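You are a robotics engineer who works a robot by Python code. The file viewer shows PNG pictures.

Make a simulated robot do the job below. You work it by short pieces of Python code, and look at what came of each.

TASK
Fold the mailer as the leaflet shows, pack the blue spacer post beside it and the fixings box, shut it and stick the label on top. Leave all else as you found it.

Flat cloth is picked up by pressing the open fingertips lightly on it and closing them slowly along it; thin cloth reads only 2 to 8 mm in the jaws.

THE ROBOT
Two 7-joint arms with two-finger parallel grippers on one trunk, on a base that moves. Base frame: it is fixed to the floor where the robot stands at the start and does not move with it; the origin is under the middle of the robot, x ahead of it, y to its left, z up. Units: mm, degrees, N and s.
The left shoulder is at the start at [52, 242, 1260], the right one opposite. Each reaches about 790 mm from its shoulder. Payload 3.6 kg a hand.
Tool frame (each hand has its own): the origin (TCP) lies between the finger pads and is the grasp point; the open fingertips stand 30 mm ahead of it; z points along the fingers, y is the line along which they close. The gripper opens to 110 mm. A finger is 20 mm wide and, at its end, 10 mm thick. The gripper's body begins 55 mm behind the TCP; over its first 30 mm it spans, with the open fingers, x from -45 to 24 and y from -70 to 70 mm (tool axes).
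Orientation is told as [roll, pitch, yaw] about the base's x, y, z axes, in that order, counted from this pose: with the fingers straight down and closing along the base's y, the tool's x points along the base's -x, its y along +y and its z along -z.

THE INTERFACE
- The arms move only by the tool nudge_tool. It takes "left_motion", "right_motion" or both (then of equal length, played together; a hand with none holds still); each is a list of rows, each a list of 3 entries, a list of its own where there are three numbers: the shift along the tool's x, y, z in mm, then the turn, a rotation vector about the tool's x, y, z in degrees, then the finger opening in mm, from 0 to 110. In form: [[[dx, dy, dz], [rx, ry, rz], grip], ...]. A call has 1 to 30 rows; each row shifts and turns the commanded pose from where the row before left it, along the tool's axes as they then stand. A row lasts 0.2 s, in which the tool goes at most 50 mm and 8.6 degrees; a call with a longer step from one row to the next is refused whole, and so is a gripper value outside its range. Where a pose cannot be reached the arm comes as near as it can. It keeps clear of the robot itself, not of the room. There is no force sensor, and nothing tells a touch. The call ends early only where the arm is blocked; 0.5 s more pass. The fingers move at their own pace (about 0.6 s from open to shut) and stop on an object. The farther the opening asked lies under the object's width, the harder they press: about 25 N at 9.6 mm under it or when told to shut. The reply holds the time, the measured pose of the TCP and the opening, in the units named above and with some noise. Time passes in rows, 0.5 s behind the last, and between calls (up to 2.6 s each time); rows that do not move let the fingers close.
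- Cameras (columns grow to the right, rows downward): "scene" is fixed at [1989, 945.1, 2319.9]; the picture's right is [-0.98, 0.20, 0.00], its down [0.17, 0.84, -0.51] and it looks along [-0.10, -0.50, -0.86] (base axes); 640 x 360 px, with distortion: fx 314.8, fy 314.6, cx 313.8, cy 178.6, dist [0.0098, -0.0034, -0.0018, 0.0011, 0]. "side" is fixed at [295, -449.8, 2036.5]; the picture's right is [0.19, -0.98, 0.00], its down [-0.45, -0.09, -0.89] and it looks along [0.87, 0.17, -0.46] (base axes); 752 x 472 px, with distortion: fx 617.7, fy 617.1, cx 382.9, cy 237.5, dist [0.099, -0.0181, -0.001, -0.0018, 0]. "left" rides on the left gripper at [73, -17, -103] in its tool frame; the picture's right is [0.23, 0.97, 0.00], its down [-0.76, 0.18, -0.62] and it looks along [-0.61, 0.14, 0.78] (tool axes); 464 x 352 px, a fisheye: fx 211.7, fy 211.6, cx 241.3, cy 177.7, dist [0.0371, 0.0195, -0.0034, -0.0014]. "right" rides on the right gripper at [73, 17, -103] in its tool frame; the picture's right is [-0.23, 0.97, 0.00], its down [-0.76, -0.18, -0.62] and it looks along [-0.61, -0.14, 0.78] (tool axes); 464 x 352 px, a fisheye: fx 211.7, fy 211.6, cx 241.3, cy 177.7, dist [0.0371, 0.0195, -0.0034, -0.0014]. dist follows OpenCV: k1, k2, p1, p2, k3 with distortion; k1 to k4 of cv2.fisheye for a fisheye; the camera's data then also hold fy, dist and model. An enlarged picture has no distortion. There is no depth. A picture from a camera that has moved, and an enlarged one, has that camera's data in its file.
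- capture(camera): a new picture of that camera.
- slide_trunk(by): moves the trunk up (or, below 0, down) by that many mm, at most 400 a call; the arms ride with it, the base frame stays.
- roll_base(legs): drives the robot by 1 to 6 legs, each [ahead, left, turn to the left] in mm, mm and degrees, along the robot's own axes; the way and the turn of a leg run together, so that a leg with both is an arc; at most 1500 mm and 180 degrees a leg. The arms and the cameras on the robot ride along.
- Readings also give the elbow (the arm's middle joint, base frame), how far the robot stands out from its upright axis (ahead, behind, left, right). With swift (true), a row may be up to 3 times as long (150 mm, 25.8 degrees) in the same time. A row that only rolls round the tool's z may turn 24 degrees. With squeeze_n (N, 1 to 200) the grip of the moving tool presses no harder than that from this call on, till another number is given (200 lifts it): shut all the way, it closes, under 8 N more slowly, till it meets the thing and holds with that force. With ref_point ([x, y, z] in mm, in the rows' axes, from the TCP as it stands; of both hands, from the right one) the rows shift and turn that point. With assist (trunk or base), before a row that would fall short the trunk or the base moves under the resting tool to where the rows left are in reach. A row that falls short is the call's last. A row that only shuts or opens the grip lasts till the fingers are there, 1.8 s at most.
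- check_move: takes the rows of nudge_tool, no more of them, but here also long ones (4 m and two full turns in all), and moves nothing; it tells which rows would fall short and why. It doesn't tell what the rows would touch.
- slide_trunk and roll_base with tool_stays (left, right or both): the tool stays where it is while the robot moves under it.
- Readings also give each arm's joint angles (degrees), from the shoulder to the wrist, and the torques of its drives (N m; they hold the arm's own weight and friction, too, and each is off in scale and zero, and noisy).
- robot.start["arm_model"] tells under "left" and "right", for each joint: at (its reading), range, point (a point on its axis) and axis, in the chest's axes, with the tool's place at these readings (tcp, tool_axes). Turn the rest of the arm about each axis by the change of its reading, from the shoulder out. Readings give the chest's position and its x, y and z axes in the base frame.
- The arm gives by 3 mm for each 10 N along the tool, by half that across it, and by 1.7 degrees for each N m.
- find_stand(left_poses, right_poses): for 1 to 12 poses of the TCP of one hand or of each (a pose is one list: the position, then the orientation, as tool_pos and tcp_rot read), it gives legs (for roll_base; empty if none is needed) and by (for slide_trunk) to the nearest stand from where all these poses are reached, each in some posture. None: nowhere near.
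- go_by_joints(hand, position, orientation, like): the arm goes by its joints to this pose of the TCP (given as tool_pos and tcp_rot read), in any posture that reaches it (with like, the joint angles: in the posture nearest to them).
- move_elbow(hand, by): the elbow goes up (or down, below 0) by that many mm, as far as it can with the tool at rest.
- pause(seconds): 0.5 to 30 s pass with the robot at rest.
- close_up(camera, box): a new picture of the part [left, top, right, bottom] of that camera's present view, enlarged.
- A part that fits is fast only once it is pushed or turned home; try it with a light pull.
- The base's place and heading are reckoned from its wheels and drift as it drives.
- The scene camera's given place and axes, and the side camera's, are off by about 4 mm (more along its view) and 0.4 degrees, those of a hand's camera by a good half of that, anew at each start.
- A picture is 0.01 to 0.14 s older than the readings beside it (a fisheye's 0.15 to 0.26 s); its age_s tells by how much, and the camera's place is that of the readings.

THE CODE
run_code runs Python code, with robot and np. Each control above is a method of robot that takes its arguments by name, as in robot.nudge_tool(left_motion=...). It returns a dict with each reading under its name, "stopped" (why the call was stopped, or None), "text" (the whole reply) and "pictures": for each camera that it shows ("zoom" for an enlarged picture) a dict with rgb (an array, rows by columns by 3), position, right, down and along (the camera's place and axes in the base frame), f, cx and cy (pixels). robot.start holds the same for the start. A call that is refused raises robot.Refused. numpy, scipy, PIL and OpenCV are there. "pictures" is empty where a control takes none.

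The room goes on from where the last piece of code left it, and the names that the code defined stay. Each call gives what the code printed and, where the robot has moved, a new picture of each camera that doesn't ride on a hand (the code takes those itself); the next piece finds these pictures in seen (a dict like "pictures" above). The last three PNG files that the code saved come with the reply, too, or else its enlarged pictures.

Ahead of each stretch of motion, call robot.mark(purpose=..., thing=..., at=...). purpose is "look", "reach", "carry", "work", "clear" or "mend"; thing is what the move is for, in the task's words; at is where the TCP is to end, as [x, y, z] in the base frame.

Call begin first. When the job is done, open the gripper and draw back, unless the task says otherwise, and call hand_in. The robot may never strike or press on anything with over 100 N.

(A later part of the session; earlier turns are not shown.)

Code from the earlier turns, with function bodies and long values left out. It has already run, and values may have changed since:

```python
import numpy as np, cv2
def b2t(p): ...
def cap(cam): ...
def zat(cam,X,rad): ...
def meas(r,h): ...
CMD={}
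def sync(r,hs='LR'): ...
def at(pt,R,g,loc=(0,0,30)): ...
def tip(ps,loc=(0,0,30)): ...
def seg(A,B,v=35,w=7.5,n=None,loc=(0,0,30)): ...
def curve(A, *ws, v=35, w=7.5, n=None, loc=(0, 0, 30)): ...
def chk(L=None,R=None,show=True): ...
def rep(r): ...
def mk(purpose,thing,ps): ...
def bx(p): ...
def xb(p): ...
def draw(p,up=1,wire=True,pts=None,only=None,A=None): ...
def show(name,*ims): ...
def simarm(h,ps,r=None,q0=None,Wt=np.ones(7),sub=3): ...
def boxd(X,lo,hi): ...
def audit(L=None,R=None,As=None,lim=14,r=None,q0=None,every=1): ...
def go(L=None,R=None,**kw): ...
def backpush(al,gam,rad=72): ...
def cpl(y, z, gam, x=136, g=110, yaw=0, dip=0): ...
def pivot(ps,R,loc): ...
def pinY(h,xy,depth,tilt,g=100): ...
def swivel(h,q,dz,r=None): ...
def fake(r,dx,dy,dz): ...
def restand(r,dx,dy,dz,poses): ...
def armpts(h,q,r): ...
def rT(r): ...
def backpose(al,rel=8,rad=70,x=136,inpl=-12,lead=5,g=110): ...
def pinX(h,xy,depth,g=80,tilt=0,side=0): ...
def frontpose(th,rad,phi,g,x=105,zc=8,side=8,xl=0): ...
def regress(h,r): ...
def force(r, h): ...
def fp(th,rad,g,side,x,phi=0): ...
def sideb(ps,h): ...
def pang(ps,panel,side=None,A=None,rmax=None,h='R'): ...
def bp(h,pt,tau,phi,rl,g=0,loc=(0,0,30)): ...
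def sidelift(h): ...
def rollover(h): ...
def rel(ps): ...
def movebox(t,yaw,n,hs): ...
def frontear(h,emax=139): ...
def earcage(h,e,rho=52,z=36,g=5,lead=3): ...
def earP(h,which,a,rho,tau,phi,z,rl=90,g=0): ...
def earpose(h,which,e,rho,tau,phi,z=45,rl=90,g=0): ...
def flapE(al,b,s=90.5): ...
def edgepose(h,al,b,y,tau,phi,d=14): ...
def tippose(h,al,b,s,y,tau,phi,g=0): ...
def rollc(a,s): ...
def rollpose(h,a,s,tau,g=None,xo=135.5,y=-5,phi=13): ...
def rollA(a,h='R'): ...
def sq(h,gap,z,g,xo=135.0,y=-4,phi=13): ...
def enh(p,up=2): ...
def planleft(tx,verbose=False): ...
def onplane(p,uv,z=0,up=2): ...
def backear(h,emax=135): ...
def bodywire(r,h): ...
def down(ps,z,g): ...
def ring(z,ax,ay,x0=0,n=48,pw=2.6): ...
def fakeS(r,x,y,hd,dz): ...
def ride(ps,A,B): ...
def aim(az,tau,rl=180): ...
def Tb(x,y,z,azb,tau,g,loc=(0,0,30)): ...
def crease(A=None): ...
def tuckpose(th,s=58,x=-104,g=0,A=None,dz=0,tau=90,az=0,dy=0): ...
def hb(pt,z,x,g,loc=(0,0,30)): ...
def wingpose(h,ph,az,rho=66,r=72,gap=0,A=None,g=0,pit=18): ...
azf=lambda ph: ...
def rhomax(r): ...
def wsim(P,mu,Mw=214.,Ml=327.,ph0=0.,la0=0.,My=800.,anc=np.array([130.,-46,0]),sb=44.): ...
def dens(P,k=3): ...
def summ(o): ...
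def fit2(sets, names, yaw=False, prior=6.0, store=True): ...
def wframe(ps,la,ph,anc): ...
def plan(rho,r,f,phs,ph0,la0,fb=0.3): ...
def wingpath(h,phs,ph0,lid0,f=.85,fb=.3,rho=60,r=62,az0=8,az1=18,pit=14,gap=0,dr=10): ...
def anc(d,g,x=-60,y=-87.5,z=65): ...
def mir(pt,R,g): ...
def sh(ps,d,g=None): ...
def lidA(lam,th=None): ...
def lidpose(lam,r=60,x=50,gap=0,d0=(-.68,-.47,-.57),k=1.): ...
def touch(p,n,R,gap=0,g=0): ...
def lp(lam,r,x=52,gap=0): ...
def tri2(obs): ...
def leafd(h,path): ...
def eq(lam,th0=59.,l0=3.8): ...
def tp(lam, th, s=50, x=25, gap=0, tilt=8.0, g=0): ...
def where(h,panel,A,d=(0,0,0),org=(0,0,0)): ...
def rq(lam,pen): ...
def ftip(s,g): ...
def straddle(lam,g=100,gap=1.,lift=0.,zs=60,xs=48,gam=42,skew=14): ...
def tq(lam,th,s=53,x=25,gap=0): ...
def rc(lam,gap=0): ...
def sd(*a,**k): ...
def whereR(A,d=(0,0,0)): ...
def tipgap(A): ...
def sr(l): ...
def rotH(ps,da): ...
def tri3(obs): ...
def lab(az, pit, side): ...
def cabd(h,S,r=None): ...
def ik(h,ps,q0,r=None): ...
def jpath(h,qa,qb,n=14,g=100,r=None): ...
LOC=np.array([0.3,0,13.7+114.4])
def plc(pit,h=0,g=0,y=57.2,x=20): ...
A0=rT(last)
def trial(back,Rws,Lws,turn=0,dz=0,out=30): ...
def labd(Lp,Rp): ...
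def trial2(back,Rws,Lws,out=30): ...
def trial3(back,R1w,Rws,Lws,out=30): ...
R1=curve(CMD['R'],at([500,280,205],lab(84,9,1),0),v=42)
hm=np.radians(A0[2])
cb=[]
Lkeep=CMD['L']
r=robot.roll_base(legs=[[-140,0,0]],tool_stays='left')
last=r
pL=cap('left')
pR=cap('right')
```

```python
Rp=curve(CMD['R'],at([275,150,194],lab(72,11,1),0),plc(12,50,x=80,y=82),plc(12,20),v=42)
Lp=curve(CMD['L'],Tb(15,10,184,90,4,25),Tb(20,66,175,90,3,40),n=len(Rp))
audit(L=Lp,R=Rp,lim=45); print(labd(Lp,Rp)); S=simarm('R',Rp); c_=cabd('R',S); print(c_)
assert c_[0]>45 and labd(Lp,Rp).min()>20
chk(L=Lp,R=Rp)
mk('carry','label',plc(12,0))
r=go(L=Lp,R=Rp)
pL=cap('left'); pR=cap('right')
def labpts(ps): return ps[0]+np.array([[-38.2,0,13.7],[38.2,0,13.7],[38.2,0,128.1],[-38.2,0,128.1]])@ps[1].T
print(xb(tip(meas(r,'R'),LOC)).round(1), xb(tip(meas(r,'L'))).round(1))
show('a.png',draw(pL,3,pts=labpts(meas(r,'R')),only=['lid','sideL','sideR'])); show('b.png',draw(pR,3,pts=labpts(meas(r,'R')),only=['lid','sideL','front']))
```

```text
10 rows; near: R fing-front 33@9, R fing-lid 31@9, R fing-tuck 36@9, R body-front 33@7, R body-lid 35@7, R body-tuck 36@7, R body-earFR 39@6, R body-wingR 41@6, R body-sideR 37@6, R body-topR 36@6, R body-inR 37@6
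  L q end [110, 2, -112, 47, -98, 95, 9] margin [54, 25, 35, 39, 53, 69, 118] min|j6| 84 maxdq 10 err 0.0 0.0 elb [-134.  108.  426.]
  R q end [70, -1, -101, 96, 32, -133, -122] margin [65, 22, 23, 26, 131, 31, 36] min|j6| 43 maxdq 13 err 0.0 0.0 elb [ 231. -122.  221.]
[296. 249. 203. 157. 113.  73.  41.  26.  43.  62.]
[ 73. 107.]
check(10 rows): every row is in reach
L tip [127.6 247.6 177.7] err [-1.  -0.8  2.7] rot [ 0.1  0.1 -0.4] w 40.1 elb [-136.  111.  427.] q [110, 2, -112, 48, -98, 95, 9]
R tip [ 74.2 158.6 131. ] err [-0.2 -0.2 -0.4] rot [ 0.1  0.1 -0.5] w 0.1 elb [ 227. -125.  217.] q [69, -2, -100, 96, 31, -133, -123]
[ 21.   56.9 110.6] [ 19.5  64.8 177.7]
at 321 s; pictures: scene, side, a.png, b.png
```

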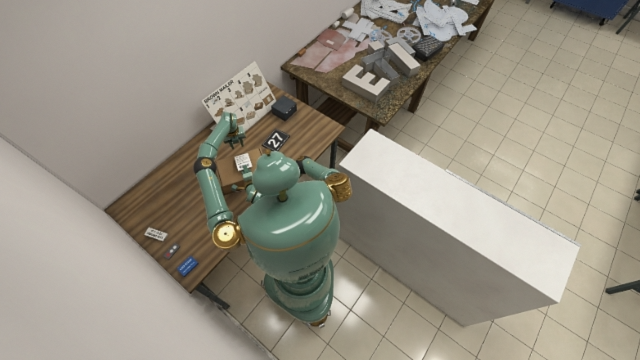

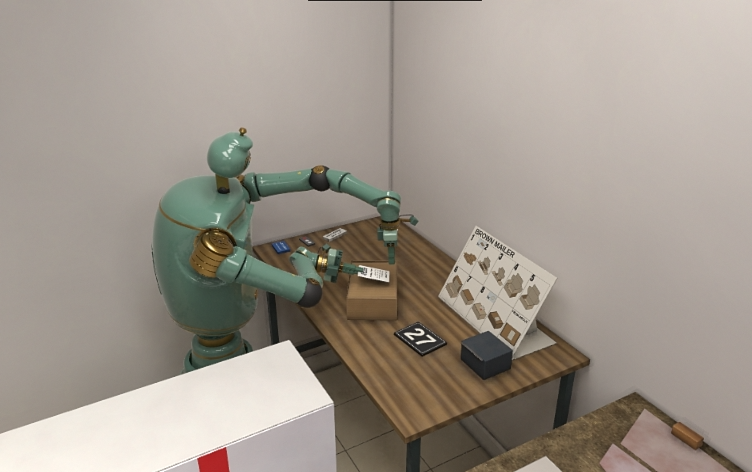

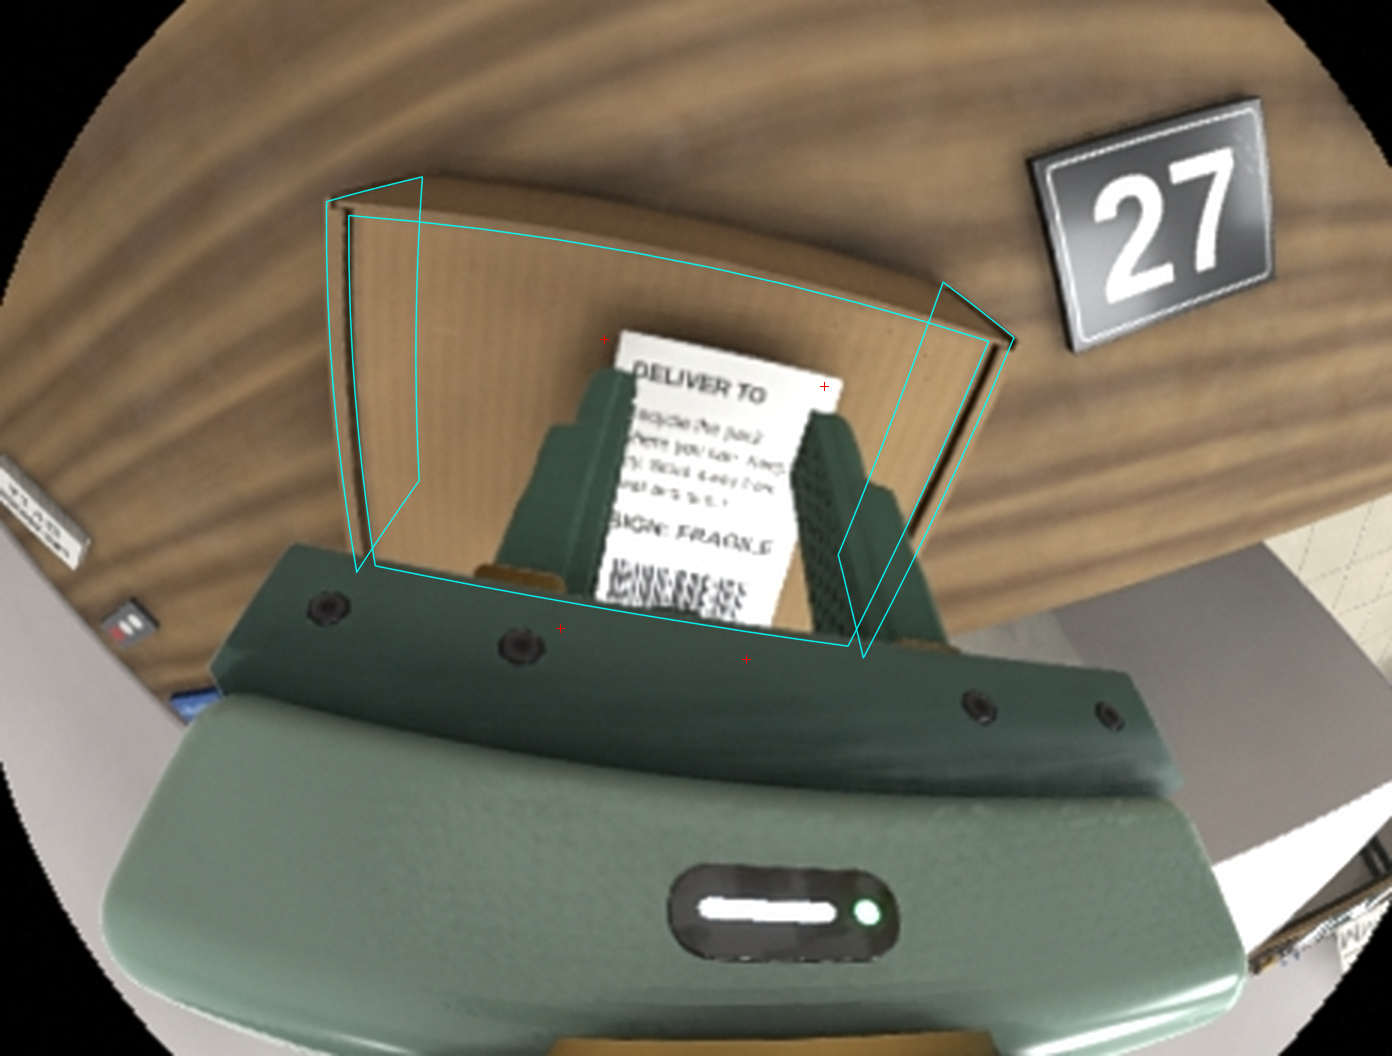

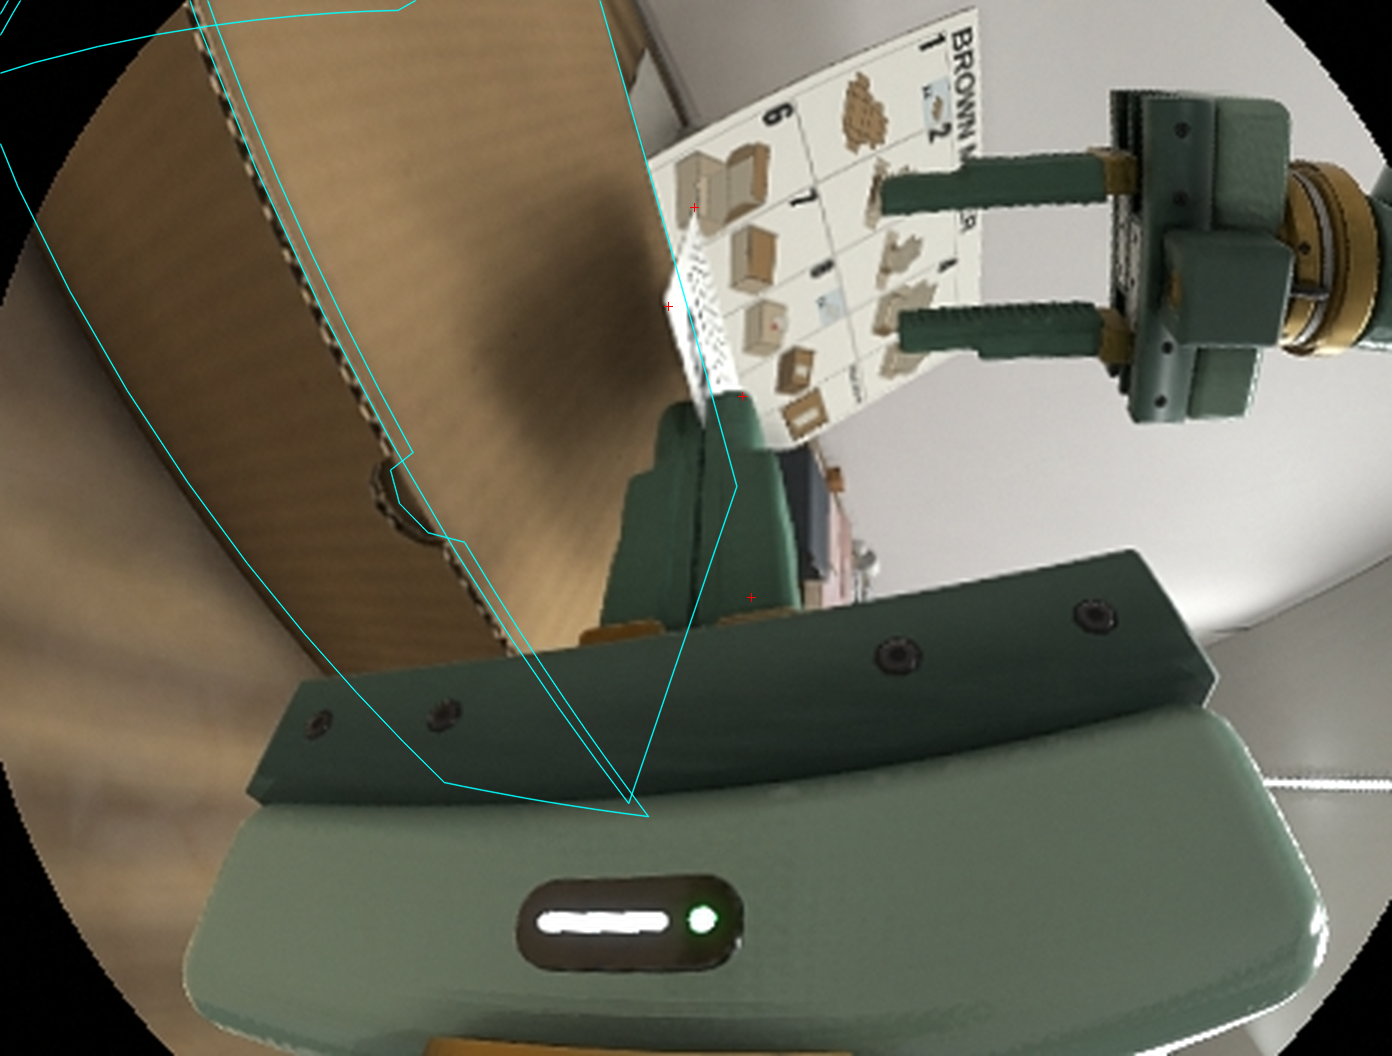

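```python
for uv,z in [((622,330),110.6),((843,380),110.6),((329,202),91),((1013,345),91),((350,209),91),((996,345),91)]:
    print(uv,xb(onplane(pL,uv,z,3)).round(1))
c0=bx([10,0,100])
zs=zat('side',c0,170); zc=zat('scene',c0,170); zl=zat('left',bx([10,40,95]),160)
print(zs['rgb'].shape,zc['rgb'].shape,zl['rgb'].shape)
lp_=labpts(meas(last,'R'))
show('a.png',draw(zs,2,pts=lp_,only=['lid'])); show('b.png',draw(zc,2,pts=lp_,only=['lid'])); show('c.png',draw(zl,2,wire=False,pts=lp_))
```

```text
(622, 330) [-11.   61.2 110.6]
(843, 380) [ 65.8  60.  110.6]
(329, 202) [-129.1   87.9   91. ]
(1013, 345) [132.6  85.2  91. ]
(350, 209) [-120.1   85.9   91. ]
(996, 345) [125.7  83.1  91. ]
(472, 752, 3) (358, 640, 3) (464, 464, 3)
at 321 s; pictures: a.png, b.png, c.png
```

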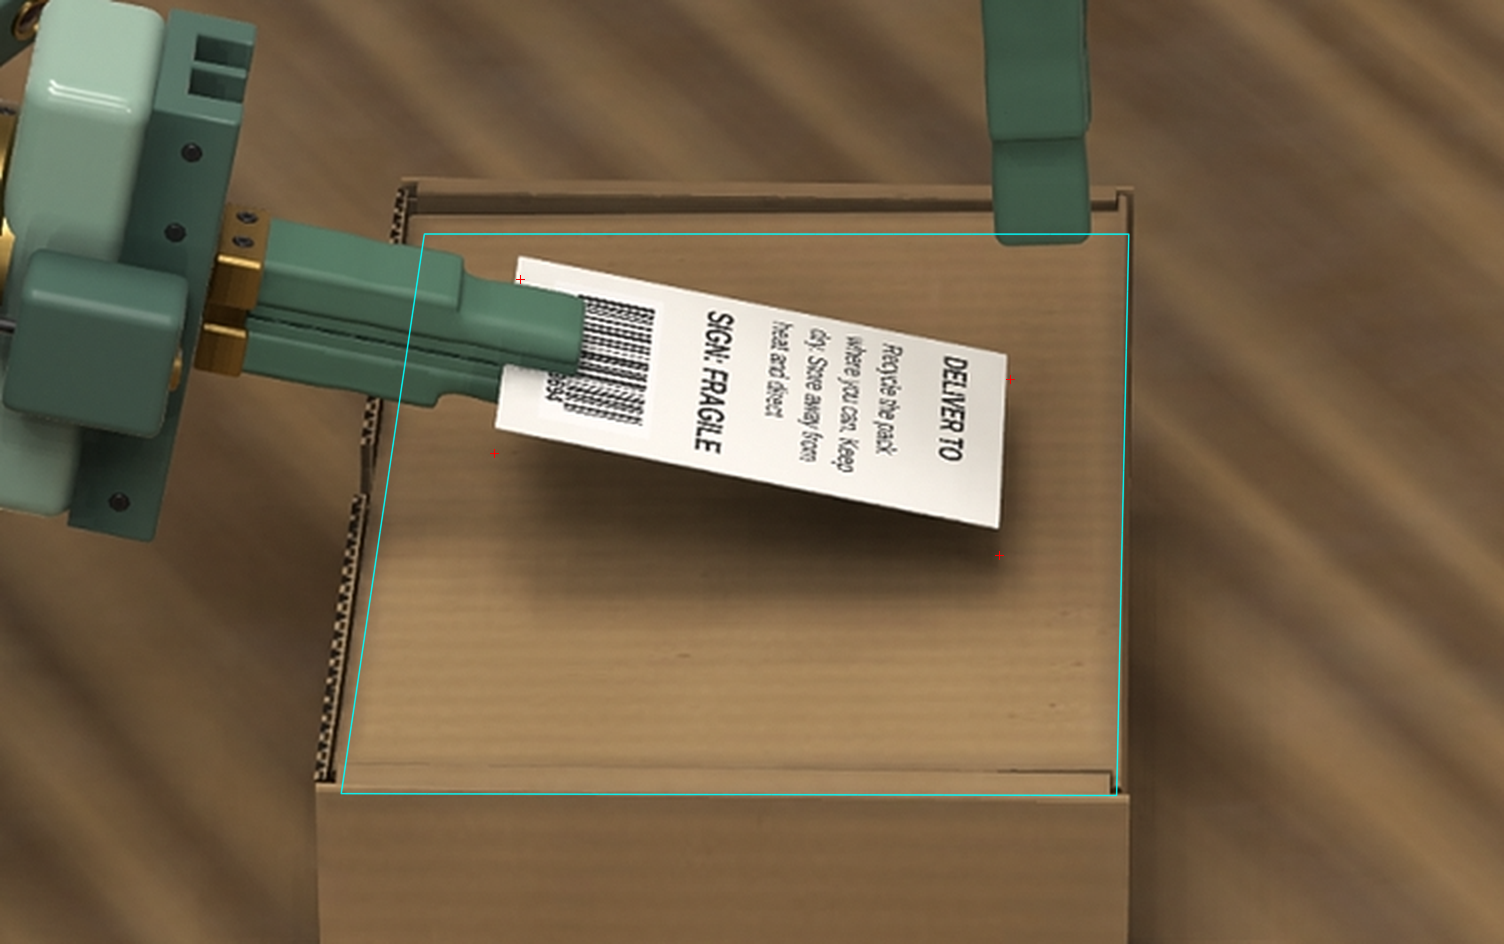

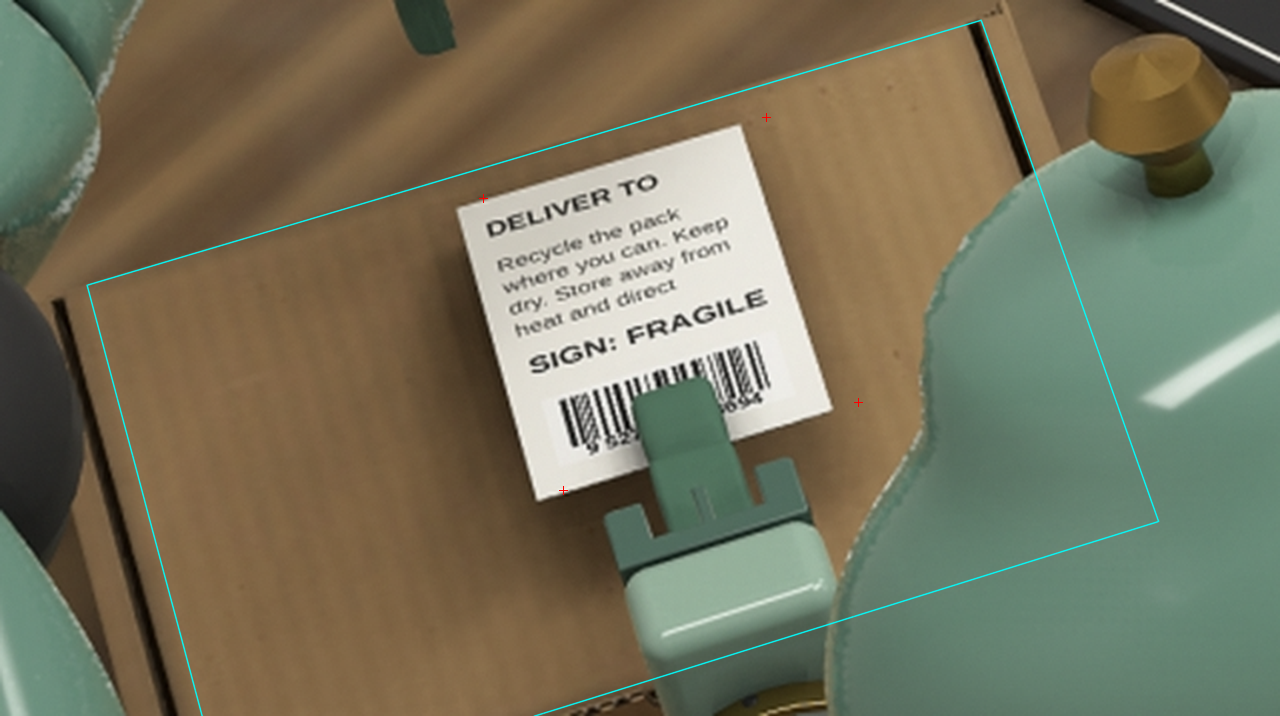

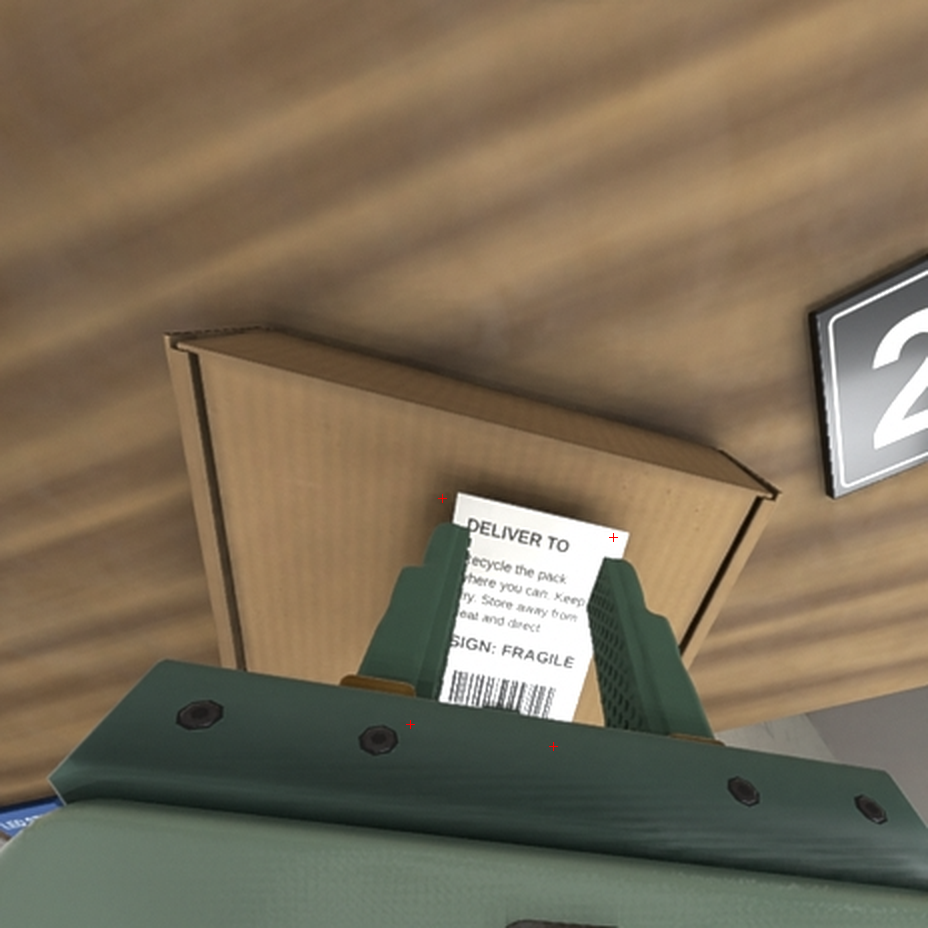

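```python
def P_(p,uv,z): return xb(onplane(p,uv,z,2))[:2].round(1)
print('left  lid gaps',P_(zl,(192,353),91),P_(zl,(756,498),91),'outer',P_(zl,(165,336),91),P_(zl,(779,493),91),'label',P_(zl,(459,493),110.6),P_(zl,(629,533),110.6))
print('scene gaps',P_(zc,(58,300),91),P_(zc,(974,25),91),'gap front',P_(zc,(168,714),91),'front edge',P_(zc,(610,705),91),'label',P_(zc,(457,208),110.6),P_(zc,(741,125),110.6),P_(zc,(537,500),134.4),P_(zc,(832,408),134.4))
print('side outer',P_(zs,(404,179),91),P_(zs,(1132,187),91),P_(zs,(1129,796),91),P_(zs,(316,786),91),'label',P_(zs,(1007,355),110.6),P_(zs,(999,527),110.6),P_(zs,(518,256),134.4),P_(zs,(496,427),134.4))
for n,o in dict(labFL=[(zc,(457,208),2),(zs,(1007,355),2)],labFR=[(zc,(741,125),2),(zs,(999,527),2)],labNL=[(zc,(537,500),2),(zs,(518,256),2)],labNR=[(zc,(832,408),2),(zs,(496,427),2)],gapR=[(zc,(974,25),2),(zs,(1110,772),2)],gapL=[(zc,(58,300),2),(zs,(1117,204),2)]).items():
    v=tri3(o); print(n,v if not isinstance(v,np.ndarray) else xb(v).round(1))
print(force(last,'L').round(1),force(last,'R').round(1))
```

```text
left  lid gaps [-121.1   86. ] [124.7  82.2] outer [-130.2   89.7] [134.1  86.7] label [-10.1  60.8] [66.1 59.6]
scene gaps [-130.2   79.4] [120.2  80.4] gap front [-129.8  -55.7] front edge [-23.9 -92.7] label [-23.9  56.4] [52.6 55.9] [-24.7 -55.6] [ 51.9 -55.1]
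side outer [-139.6  -91.2] [-141.2   84.3] [126.3  86.4] [127.8 -90.1] label [-27.5  56.5] [47.9 56.4] [-28.3 -55.6] [ 47.8 -55.5]
labFL (array([ 85.8, 263. , 112.1]), np.float64(0.689173236681557))
labFR (array([150.8, 222.8, 112.5]), np.float64(1.0114029551177361))
labNL (array([ 26.7, 167.9, 135.9]), np.float64(0.6496921872208585))
labNR (array([ 92. , 128.1, 136.3]), np.float64(0.6034281202454347))
gapR (array([221.6, 209.3,  91.9]), np.float64(1.250215149473426))
gapL (array([  7.6, 339.1,  91.5]), np.float64(0.9504857705192198))
[-1.9  0.4  1.2] [-0.7  1.2 -0.4]
at 321 s; pictures: none, as the robot has not moved
```

```python
for nm,p in dict(zl=zl,zc=zc,zs=zs,pL=pL,pR=pR).items():
    print(nm,xb(b2t(p['position'])).round(1),{k:(np.round(v,3) if not isinstance(v,str) else v) for k,v in p.items() if k not in('rgb','position')})
Lm=meas(last,'L'); tipsL=[Lm[0]+Lm[1]@np.array([x,y,30.]) for y in(-30,-20,20,30) for x in(-10,10)]
zc2=zat('scene',bx([10,50,150]),130); zr=zat('right',bx([20,60,130]),110); pL2=cap('left')
show('a.png',draw(zc2,2,wire=False,pts=np.vstack([tipsL,lp_]))); show('b.png',draw(zr,2,wire=False,pts=np.vstack([tipsL,lp_]))); show('c.png',draw(pL2,3,wire=False,pts=np.vstack([tipsL,lp_])))
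```

```text
zl [1959.9 -681.3 -466.2] {'right': array([ 0.9, -0.3,  0. ]), 'down': array([-0.3, -0.8,  0.6]), 'along': array([-0.2, -0.6, -0.8]), 'f': np.float64(238.6), 'cx': np.float64(268.3), 'cy': np.float64(325.2), 'age_s': np.float64(0.243), 'cam': 'left'}
zc [2665.3  226.5  770. ] {'right': array([ 0.6, -0.8,  0. ]), 'down': array([-0.7, -0.5, -0.5]), 'along': array([ 0.4,  0.3, -0.9]), 'f': np.float64(3310.2), 'cx': np.float64(1064.6), 'cy': np.float64(332.5), 'age_s': np.float64(0.095), 'cam': 'scene'}
zs [498.7 574.8 486.6] {'right': array([0.5, 0.9, 0. ]), 'down': array([ 0.4, -0.2, -0.9]), 'along': array([-0.8,  0.4, -0.5]), 'f': np.float64(4943.4), 'cx': np.float64(450.8), 'cy': np.float64(-92.4), 'age_s': np.float64(0.07), 'cam': 'side'}
pL [1959.9 -681.3 -466.2] {'right': array([ 0.9, -0.3,  0. ]), 'down': array([-0.3, -0.8,  0.6]), 'along': array([-0.2, -0.6, -0.8]), 'f': np.float64(211.7), 'cx': np.float64(241.3), 'cy': np.float64(177.7), 'fy': np.float64(211.6), 'dist': array([ 0.,  0., -0., -0.]), 'model': 'fisheye', 'age_s': np.float64(0.243), 'cam': 'left'}
pR [2190.9 -492.6 -603.2] {'right': array([0.3, 0.1, 1. ]), 'down': array([ 0.3, -1. , -0. ]), 'along': array([ 0.9,  0.3, -0.3]), 'f': np.float64(211.7), 'cx': np.float64(241.3), 'cy': np.float64(177.7), 'fy': np.float64(211.6), 'dist': array([ 0.,  0., -0., -0.]), 'model': 'fisheye', 'age_s': np.float64(0.21), 'cam': 'right'}
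at 321 s; pictures: a.png, b.png, c.png
```

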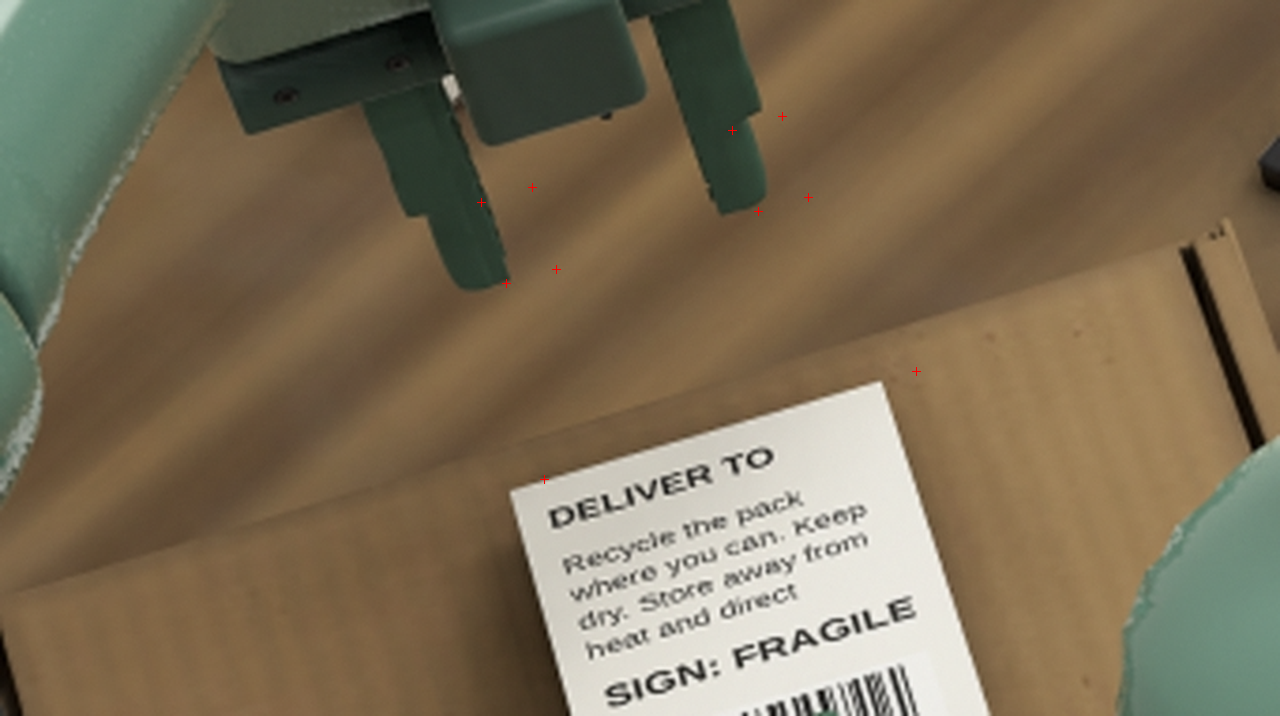

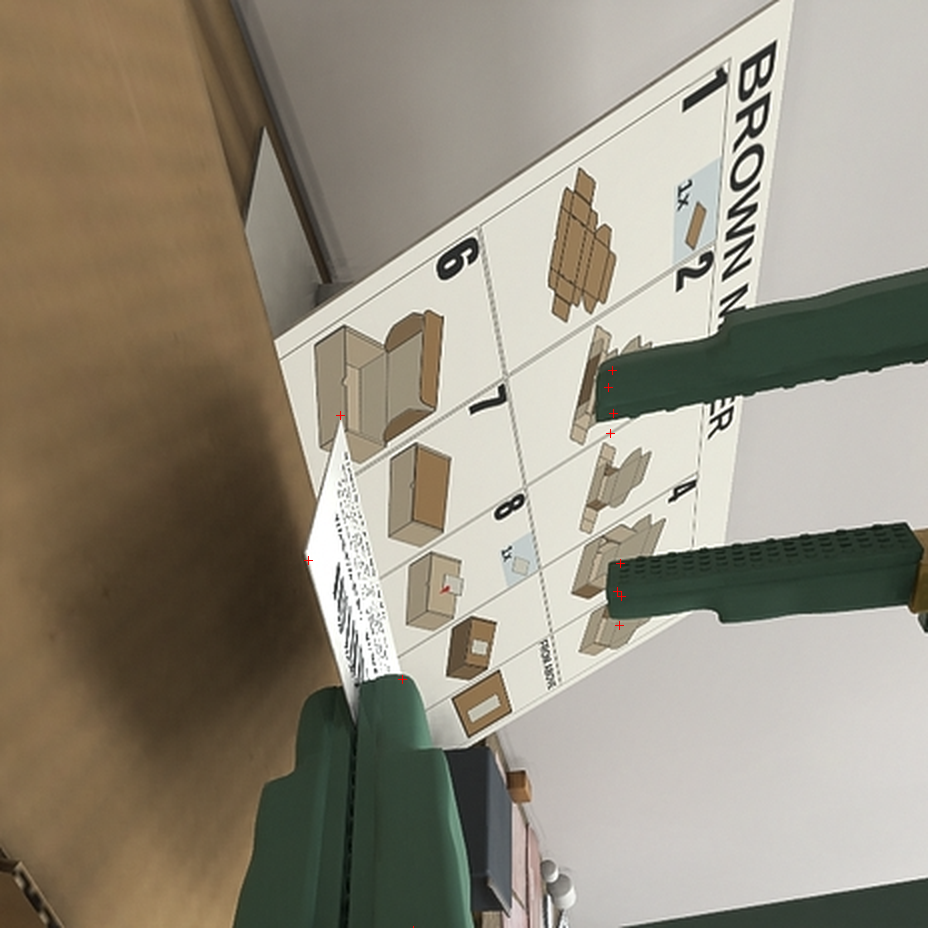

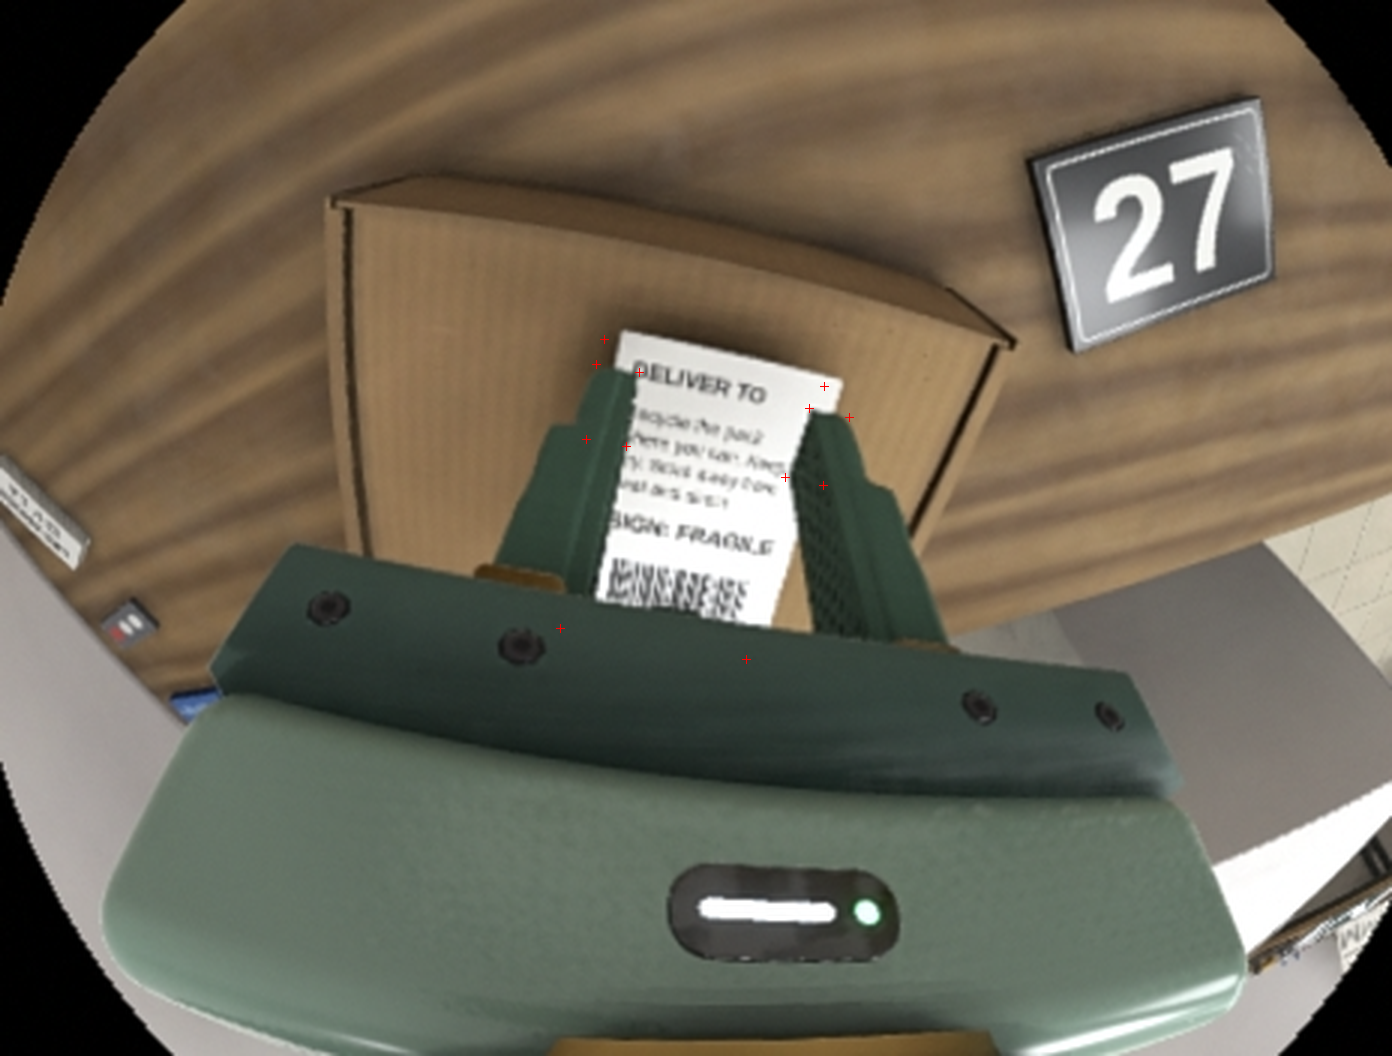

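```python
Rp=seg(CMD['R'],plc(11.5,-1.0,x=17.5,y=55),n=3); Lp=curve(CMD['L'],Tb(23,62,130,90,3,40),Tb(24,60,106,90,3,40),n=3)
audit(L=Lp,R=Rp,lim=25); print(labd(Lp,Rp))
mk('carry','label',Rp[-1])
r=go(L=Lp,R=Rp)
print(xb(tip(meas(r,'R'),LOC)).round(1), xb(tip(meas(r,'L'))).round(1), force(r,'L').round(1),force(r,'R').round(1))
zs=zat('side',c0,170); zc=zat('scene',c0,170); zl=zat('left',bx([20,50,92]),130); zr=zat('right',bx([20,40,100]),90)
lp_=labpts(meas(last,'R'))
show('a.png',draw(zs,2,wire=False)); show('b.png',draw(zc,2,wire=False)); show('c.png',draw(zl,2,wire=False,pts=lp_),draw(zr,2,wire=False))
```

```text
3 rows; near: L fing-back 21@2, L fing-lid 14@2, R fing-front 11@2, R fing-lid 9@2, R fing-tuck 13@2
  L q end [103, 2, -112, 49, -100, 88, 14] margin [62, 25, 35, 46, 64, 72, 158] min|j6| 87 maxdq 2 err 0.0 0.0 elb [-133.  111.  387.]
  R q end [68, -2, -103, 92, 29, -130, -121] margin [101, 21, 44, 49, 134, 32, 50] min|j6| 130 maxdq 1 err 0.0 0.0 elb [ 224. -125.  212.]
[46. 30. 15.]
L tip [128.3 242.7 107.4] err [-0.7  1.4  1.4] rot [ 0.1 -0.2 -0.2] w 40.1 elb [-136.  114.  389.] q [103, 2, -112, 49, -100, 87, 14]
R tip [ 70.  157.5 110.9] err [-0.9 -0.6  1.5] rot [-0.2  0.  -0.2] w 0.1 elb [ 221. -124.  211.] q [68, -2, -102, 93, 29, -131, -121]
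[17.6 53.9 91. ] [ 22.7  60.9 107.4] [ 0.1  0.6 -0.5] [-1.   1.3 -0.6]
at 322 s; pictures: scene, side, a.png, b.png, c.png
```

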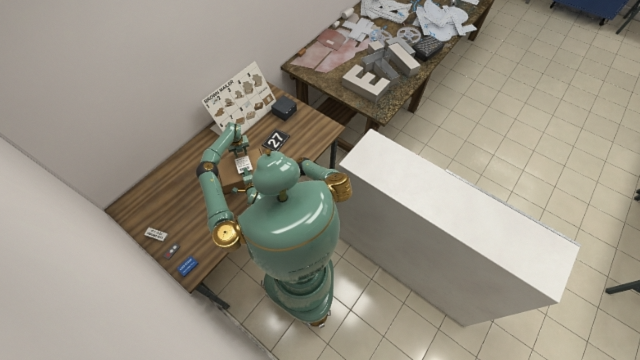

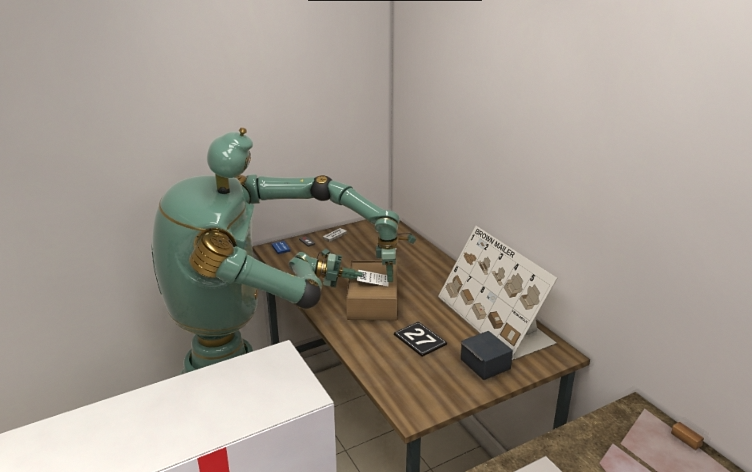

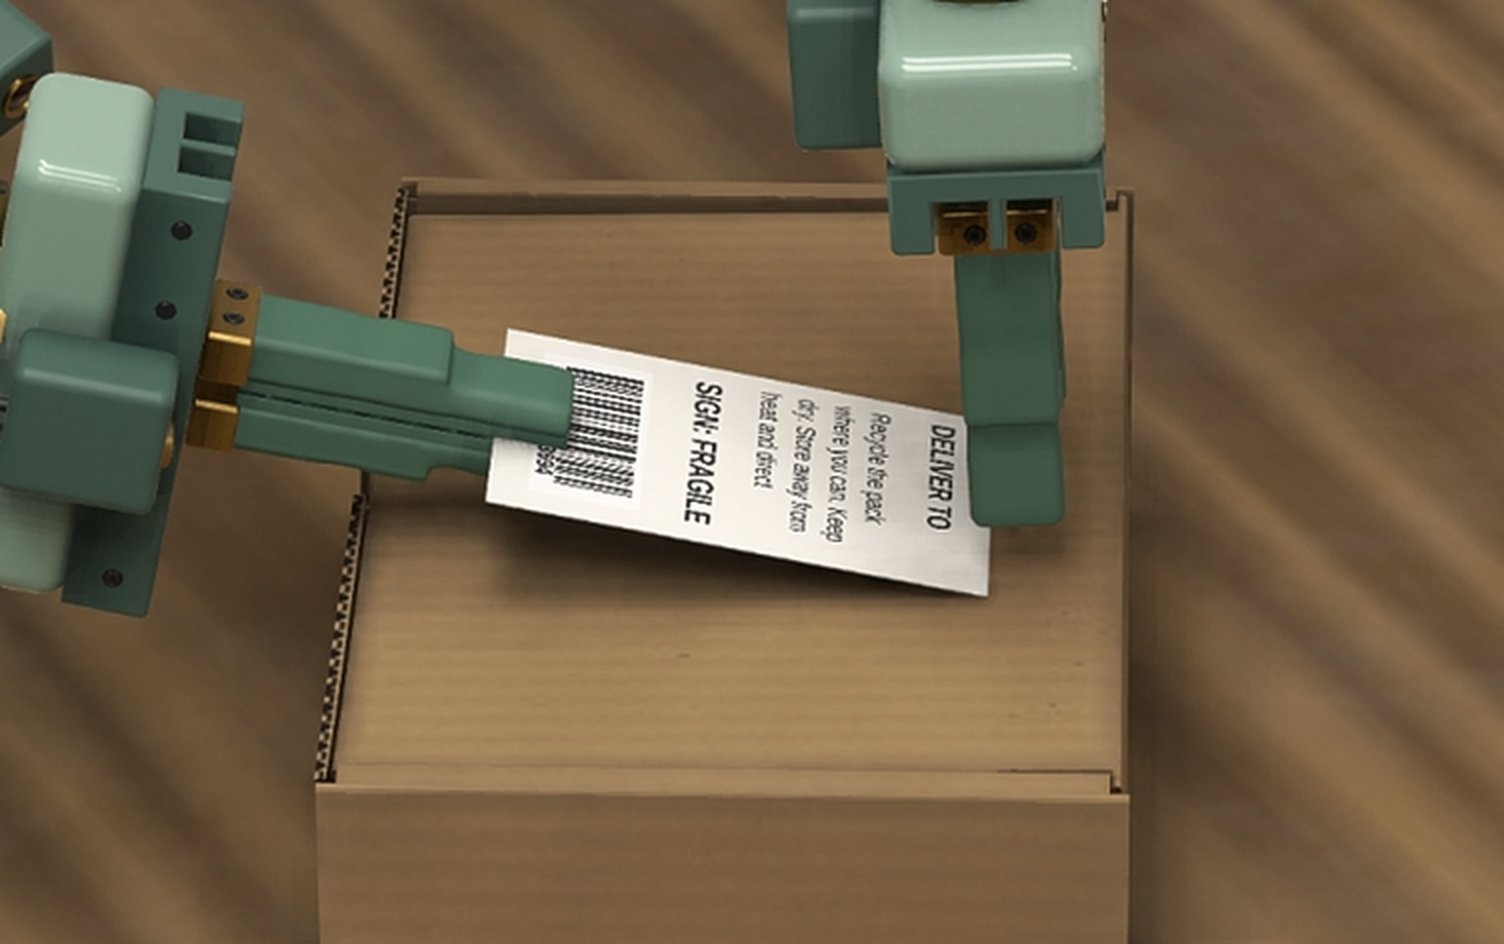

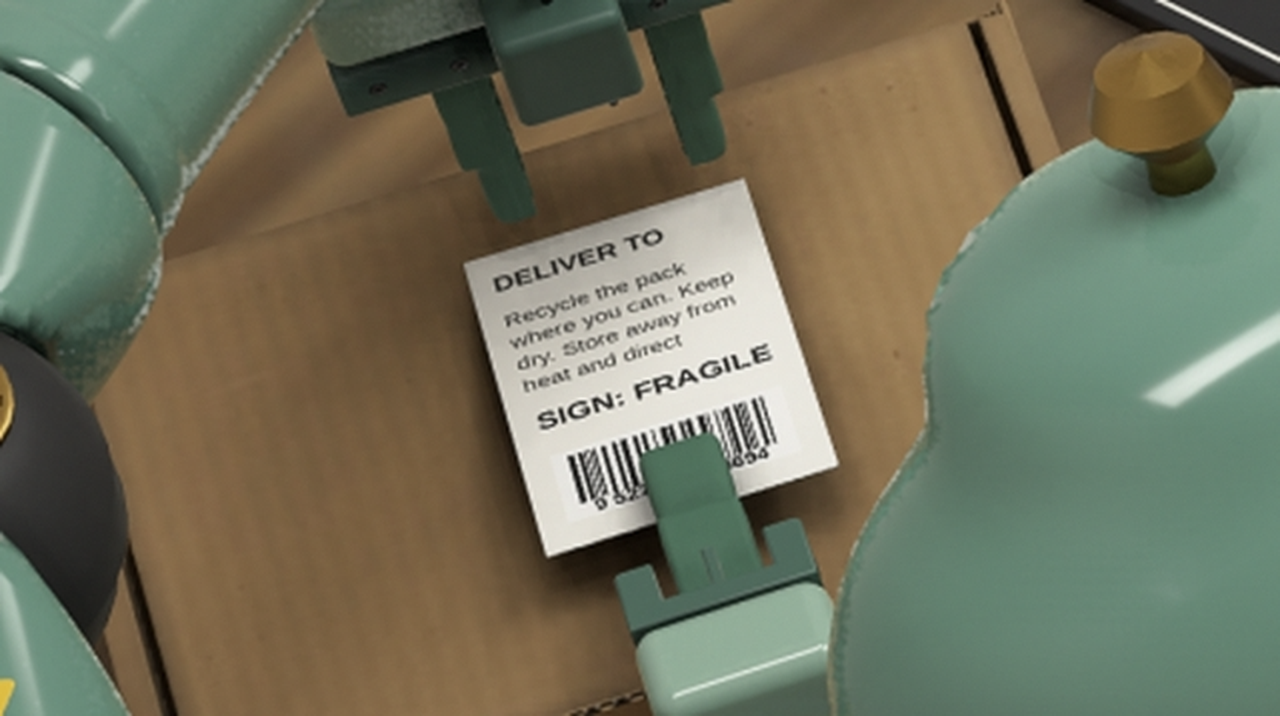

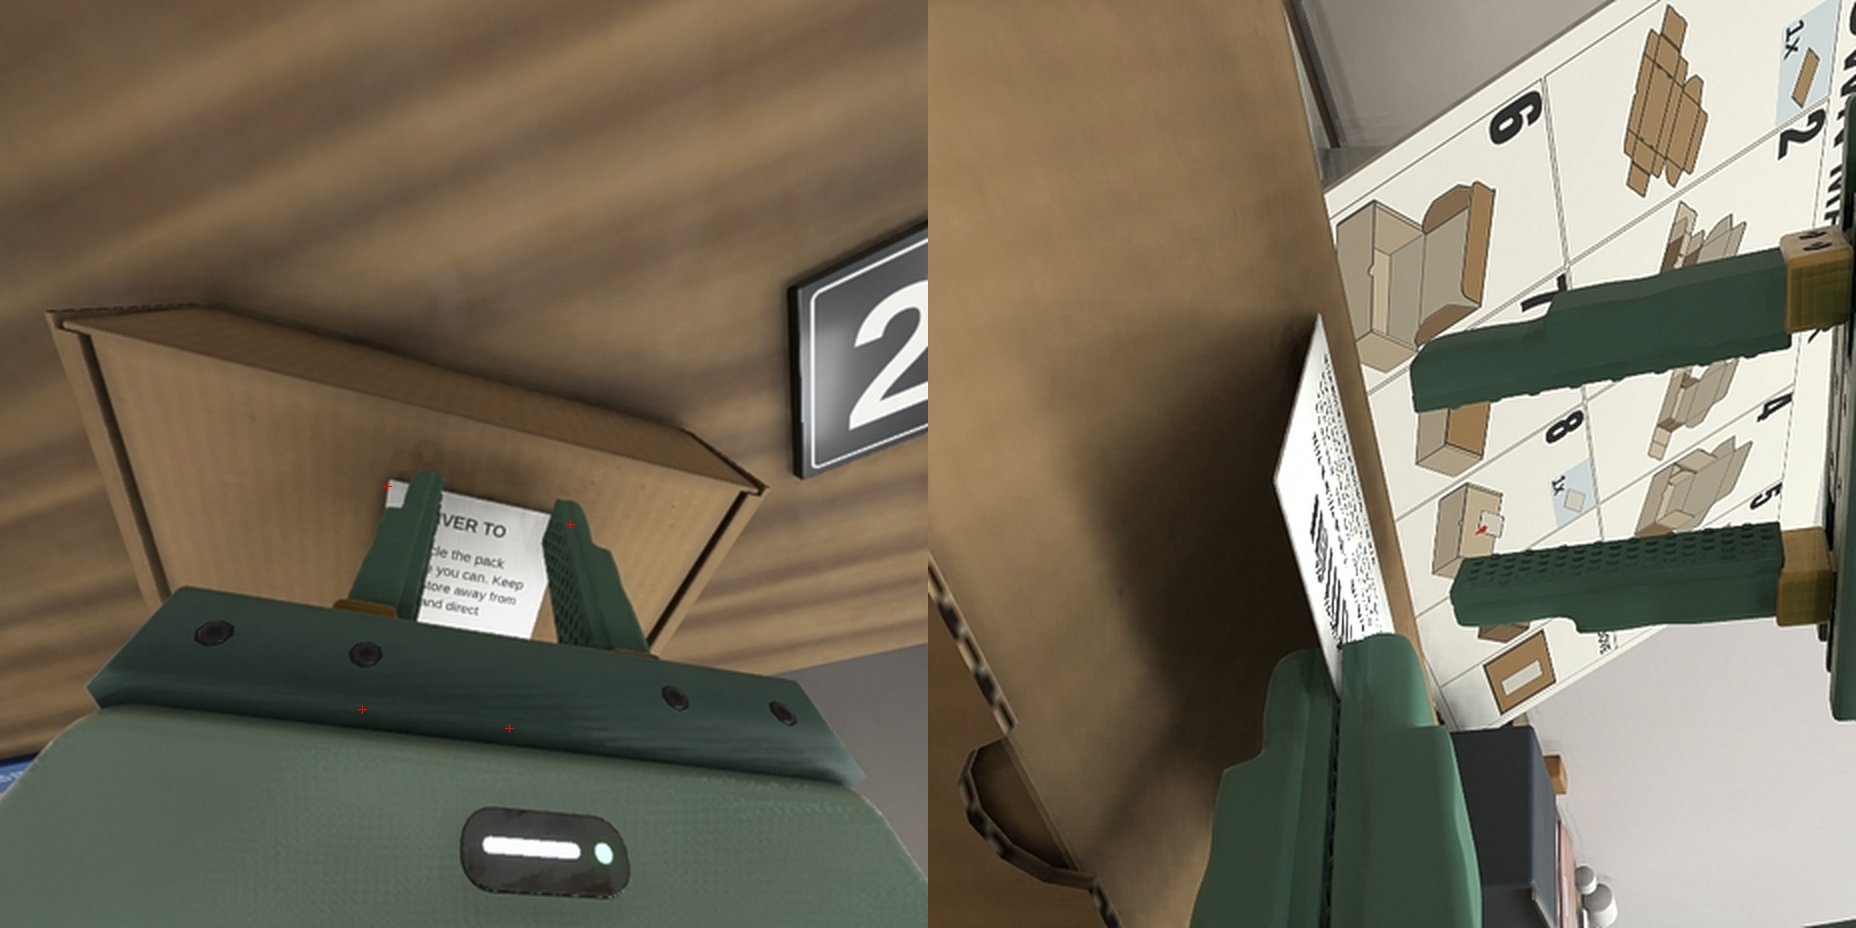

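```python
print('left  gaps',P_(zl,(83,334),91),P_(zl,(744,492),91),'outer',P_(zl,(48,311),91),P_(zl,(768,489),91),'label FL',P_(zl,(390,480),91))
print('scene label',P_(zc,(464,263),91.5),P_(zc,(745,179),91.5),P_(zc,(547,557),114.3),P_(zc,(837,465),114.3))
for n,o in dict(labFR=[(zc,(745,179),2),(zs,(988,596),2)],labNL=[(zc,(547,557),2),(zs,(508,329),2)],labNR=[(zc,(837,465),2),(zs,(486,501),2)],gapR=[(zc,(974,25),2),(zs,(1110,772),2)],gapL=[(zc,(58,300),2),(zs,(1117,204),2)]).items():
    v=tri3(o); print(n,xb(v[0]).round(1),round(v[1],1))
print('side finger R corners',P_(zs,(972,524),108),P_(zs,(1063,522),108))
```

```text
left  gaps [-118.1   84.8] [120.7  82.6] outer [-126.5   89.3] [129.5  85.9] label FL [-19.1  56.7]
scene label [-27.1  52.7] [49.4 52.7] [-27.3 -59.5] [ 48.8 -58.7]
labFR [49.  53.2 92.4] 1.0
labNL [-27.6 -58.9 114.8] 0.8
labNR [ 48.6 -58.6 115.2] 0.6
gapR [119.8  81.2  91.9] 1.3
gapL [-130.5   80.1   91.5] 1.0
side finger R corners [42.6 50.2] [41.1 70.5]
at 322 s; pictures: none, as the robot has not moved
```

```python
Rn=plc(11.5,-1.0,x=21,y=56.3)
Rp=[Rn,plc(11.5,-1.8,x=21,y=56.3),plc(11.5,-1.8,x=21,y=56.3)]; Lp=[Tb(25,56,99,90,3,40),Tb(25,56,93,90,3,40),Tb(25,56,88.5,90,3,40)]
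mk('work','label',Lp[-1])
r=go(L=Lp,R=Rp)
print(xb(tip(meas(r,'R'),LOC)).round(1), xb(tip(meas(r,'L'))).round(1), force(r,'L').round(1),force(r,'R').round(1))
zs=zat('side',c0,170); zc=zat('scene',c0,170); zl=zat('left',bx([20,50,92]),80); zr=zat('right',bx([20,40,100]),70)
show('a.png',draw(zs,2,wire=False)); show('b.png',draw(zc,2,wire=False)); show('c.png',draw(zl,2,wire=False),draw(zr,2,wire=False))
```

```text
L tip [126.2 237.2  94. ] err [-1.6 -0.2  5.5] rot [ 0.2 -0.2 -0.2] w 40.1 elb [-135.  117.  378.] q [102, 3, -112, 51, -101, 86, 16]
R tip [ 74.7 156.6 109.7] err [ 0.2 -0.8  1. ] rot [-0.1  0.1 -0.1] w 0.1 elb [ 227. -128.  210.] q [68, -2, -103, 93, 29, -130, -121]
[21.9 55.7 89.9] [23.8 55.2 94. ] [-0.6  0.8 -9.3] [-0.1  0.2 -0.4]
at 323 s; pictures: scene, side, a.png, b.png, c.png
```

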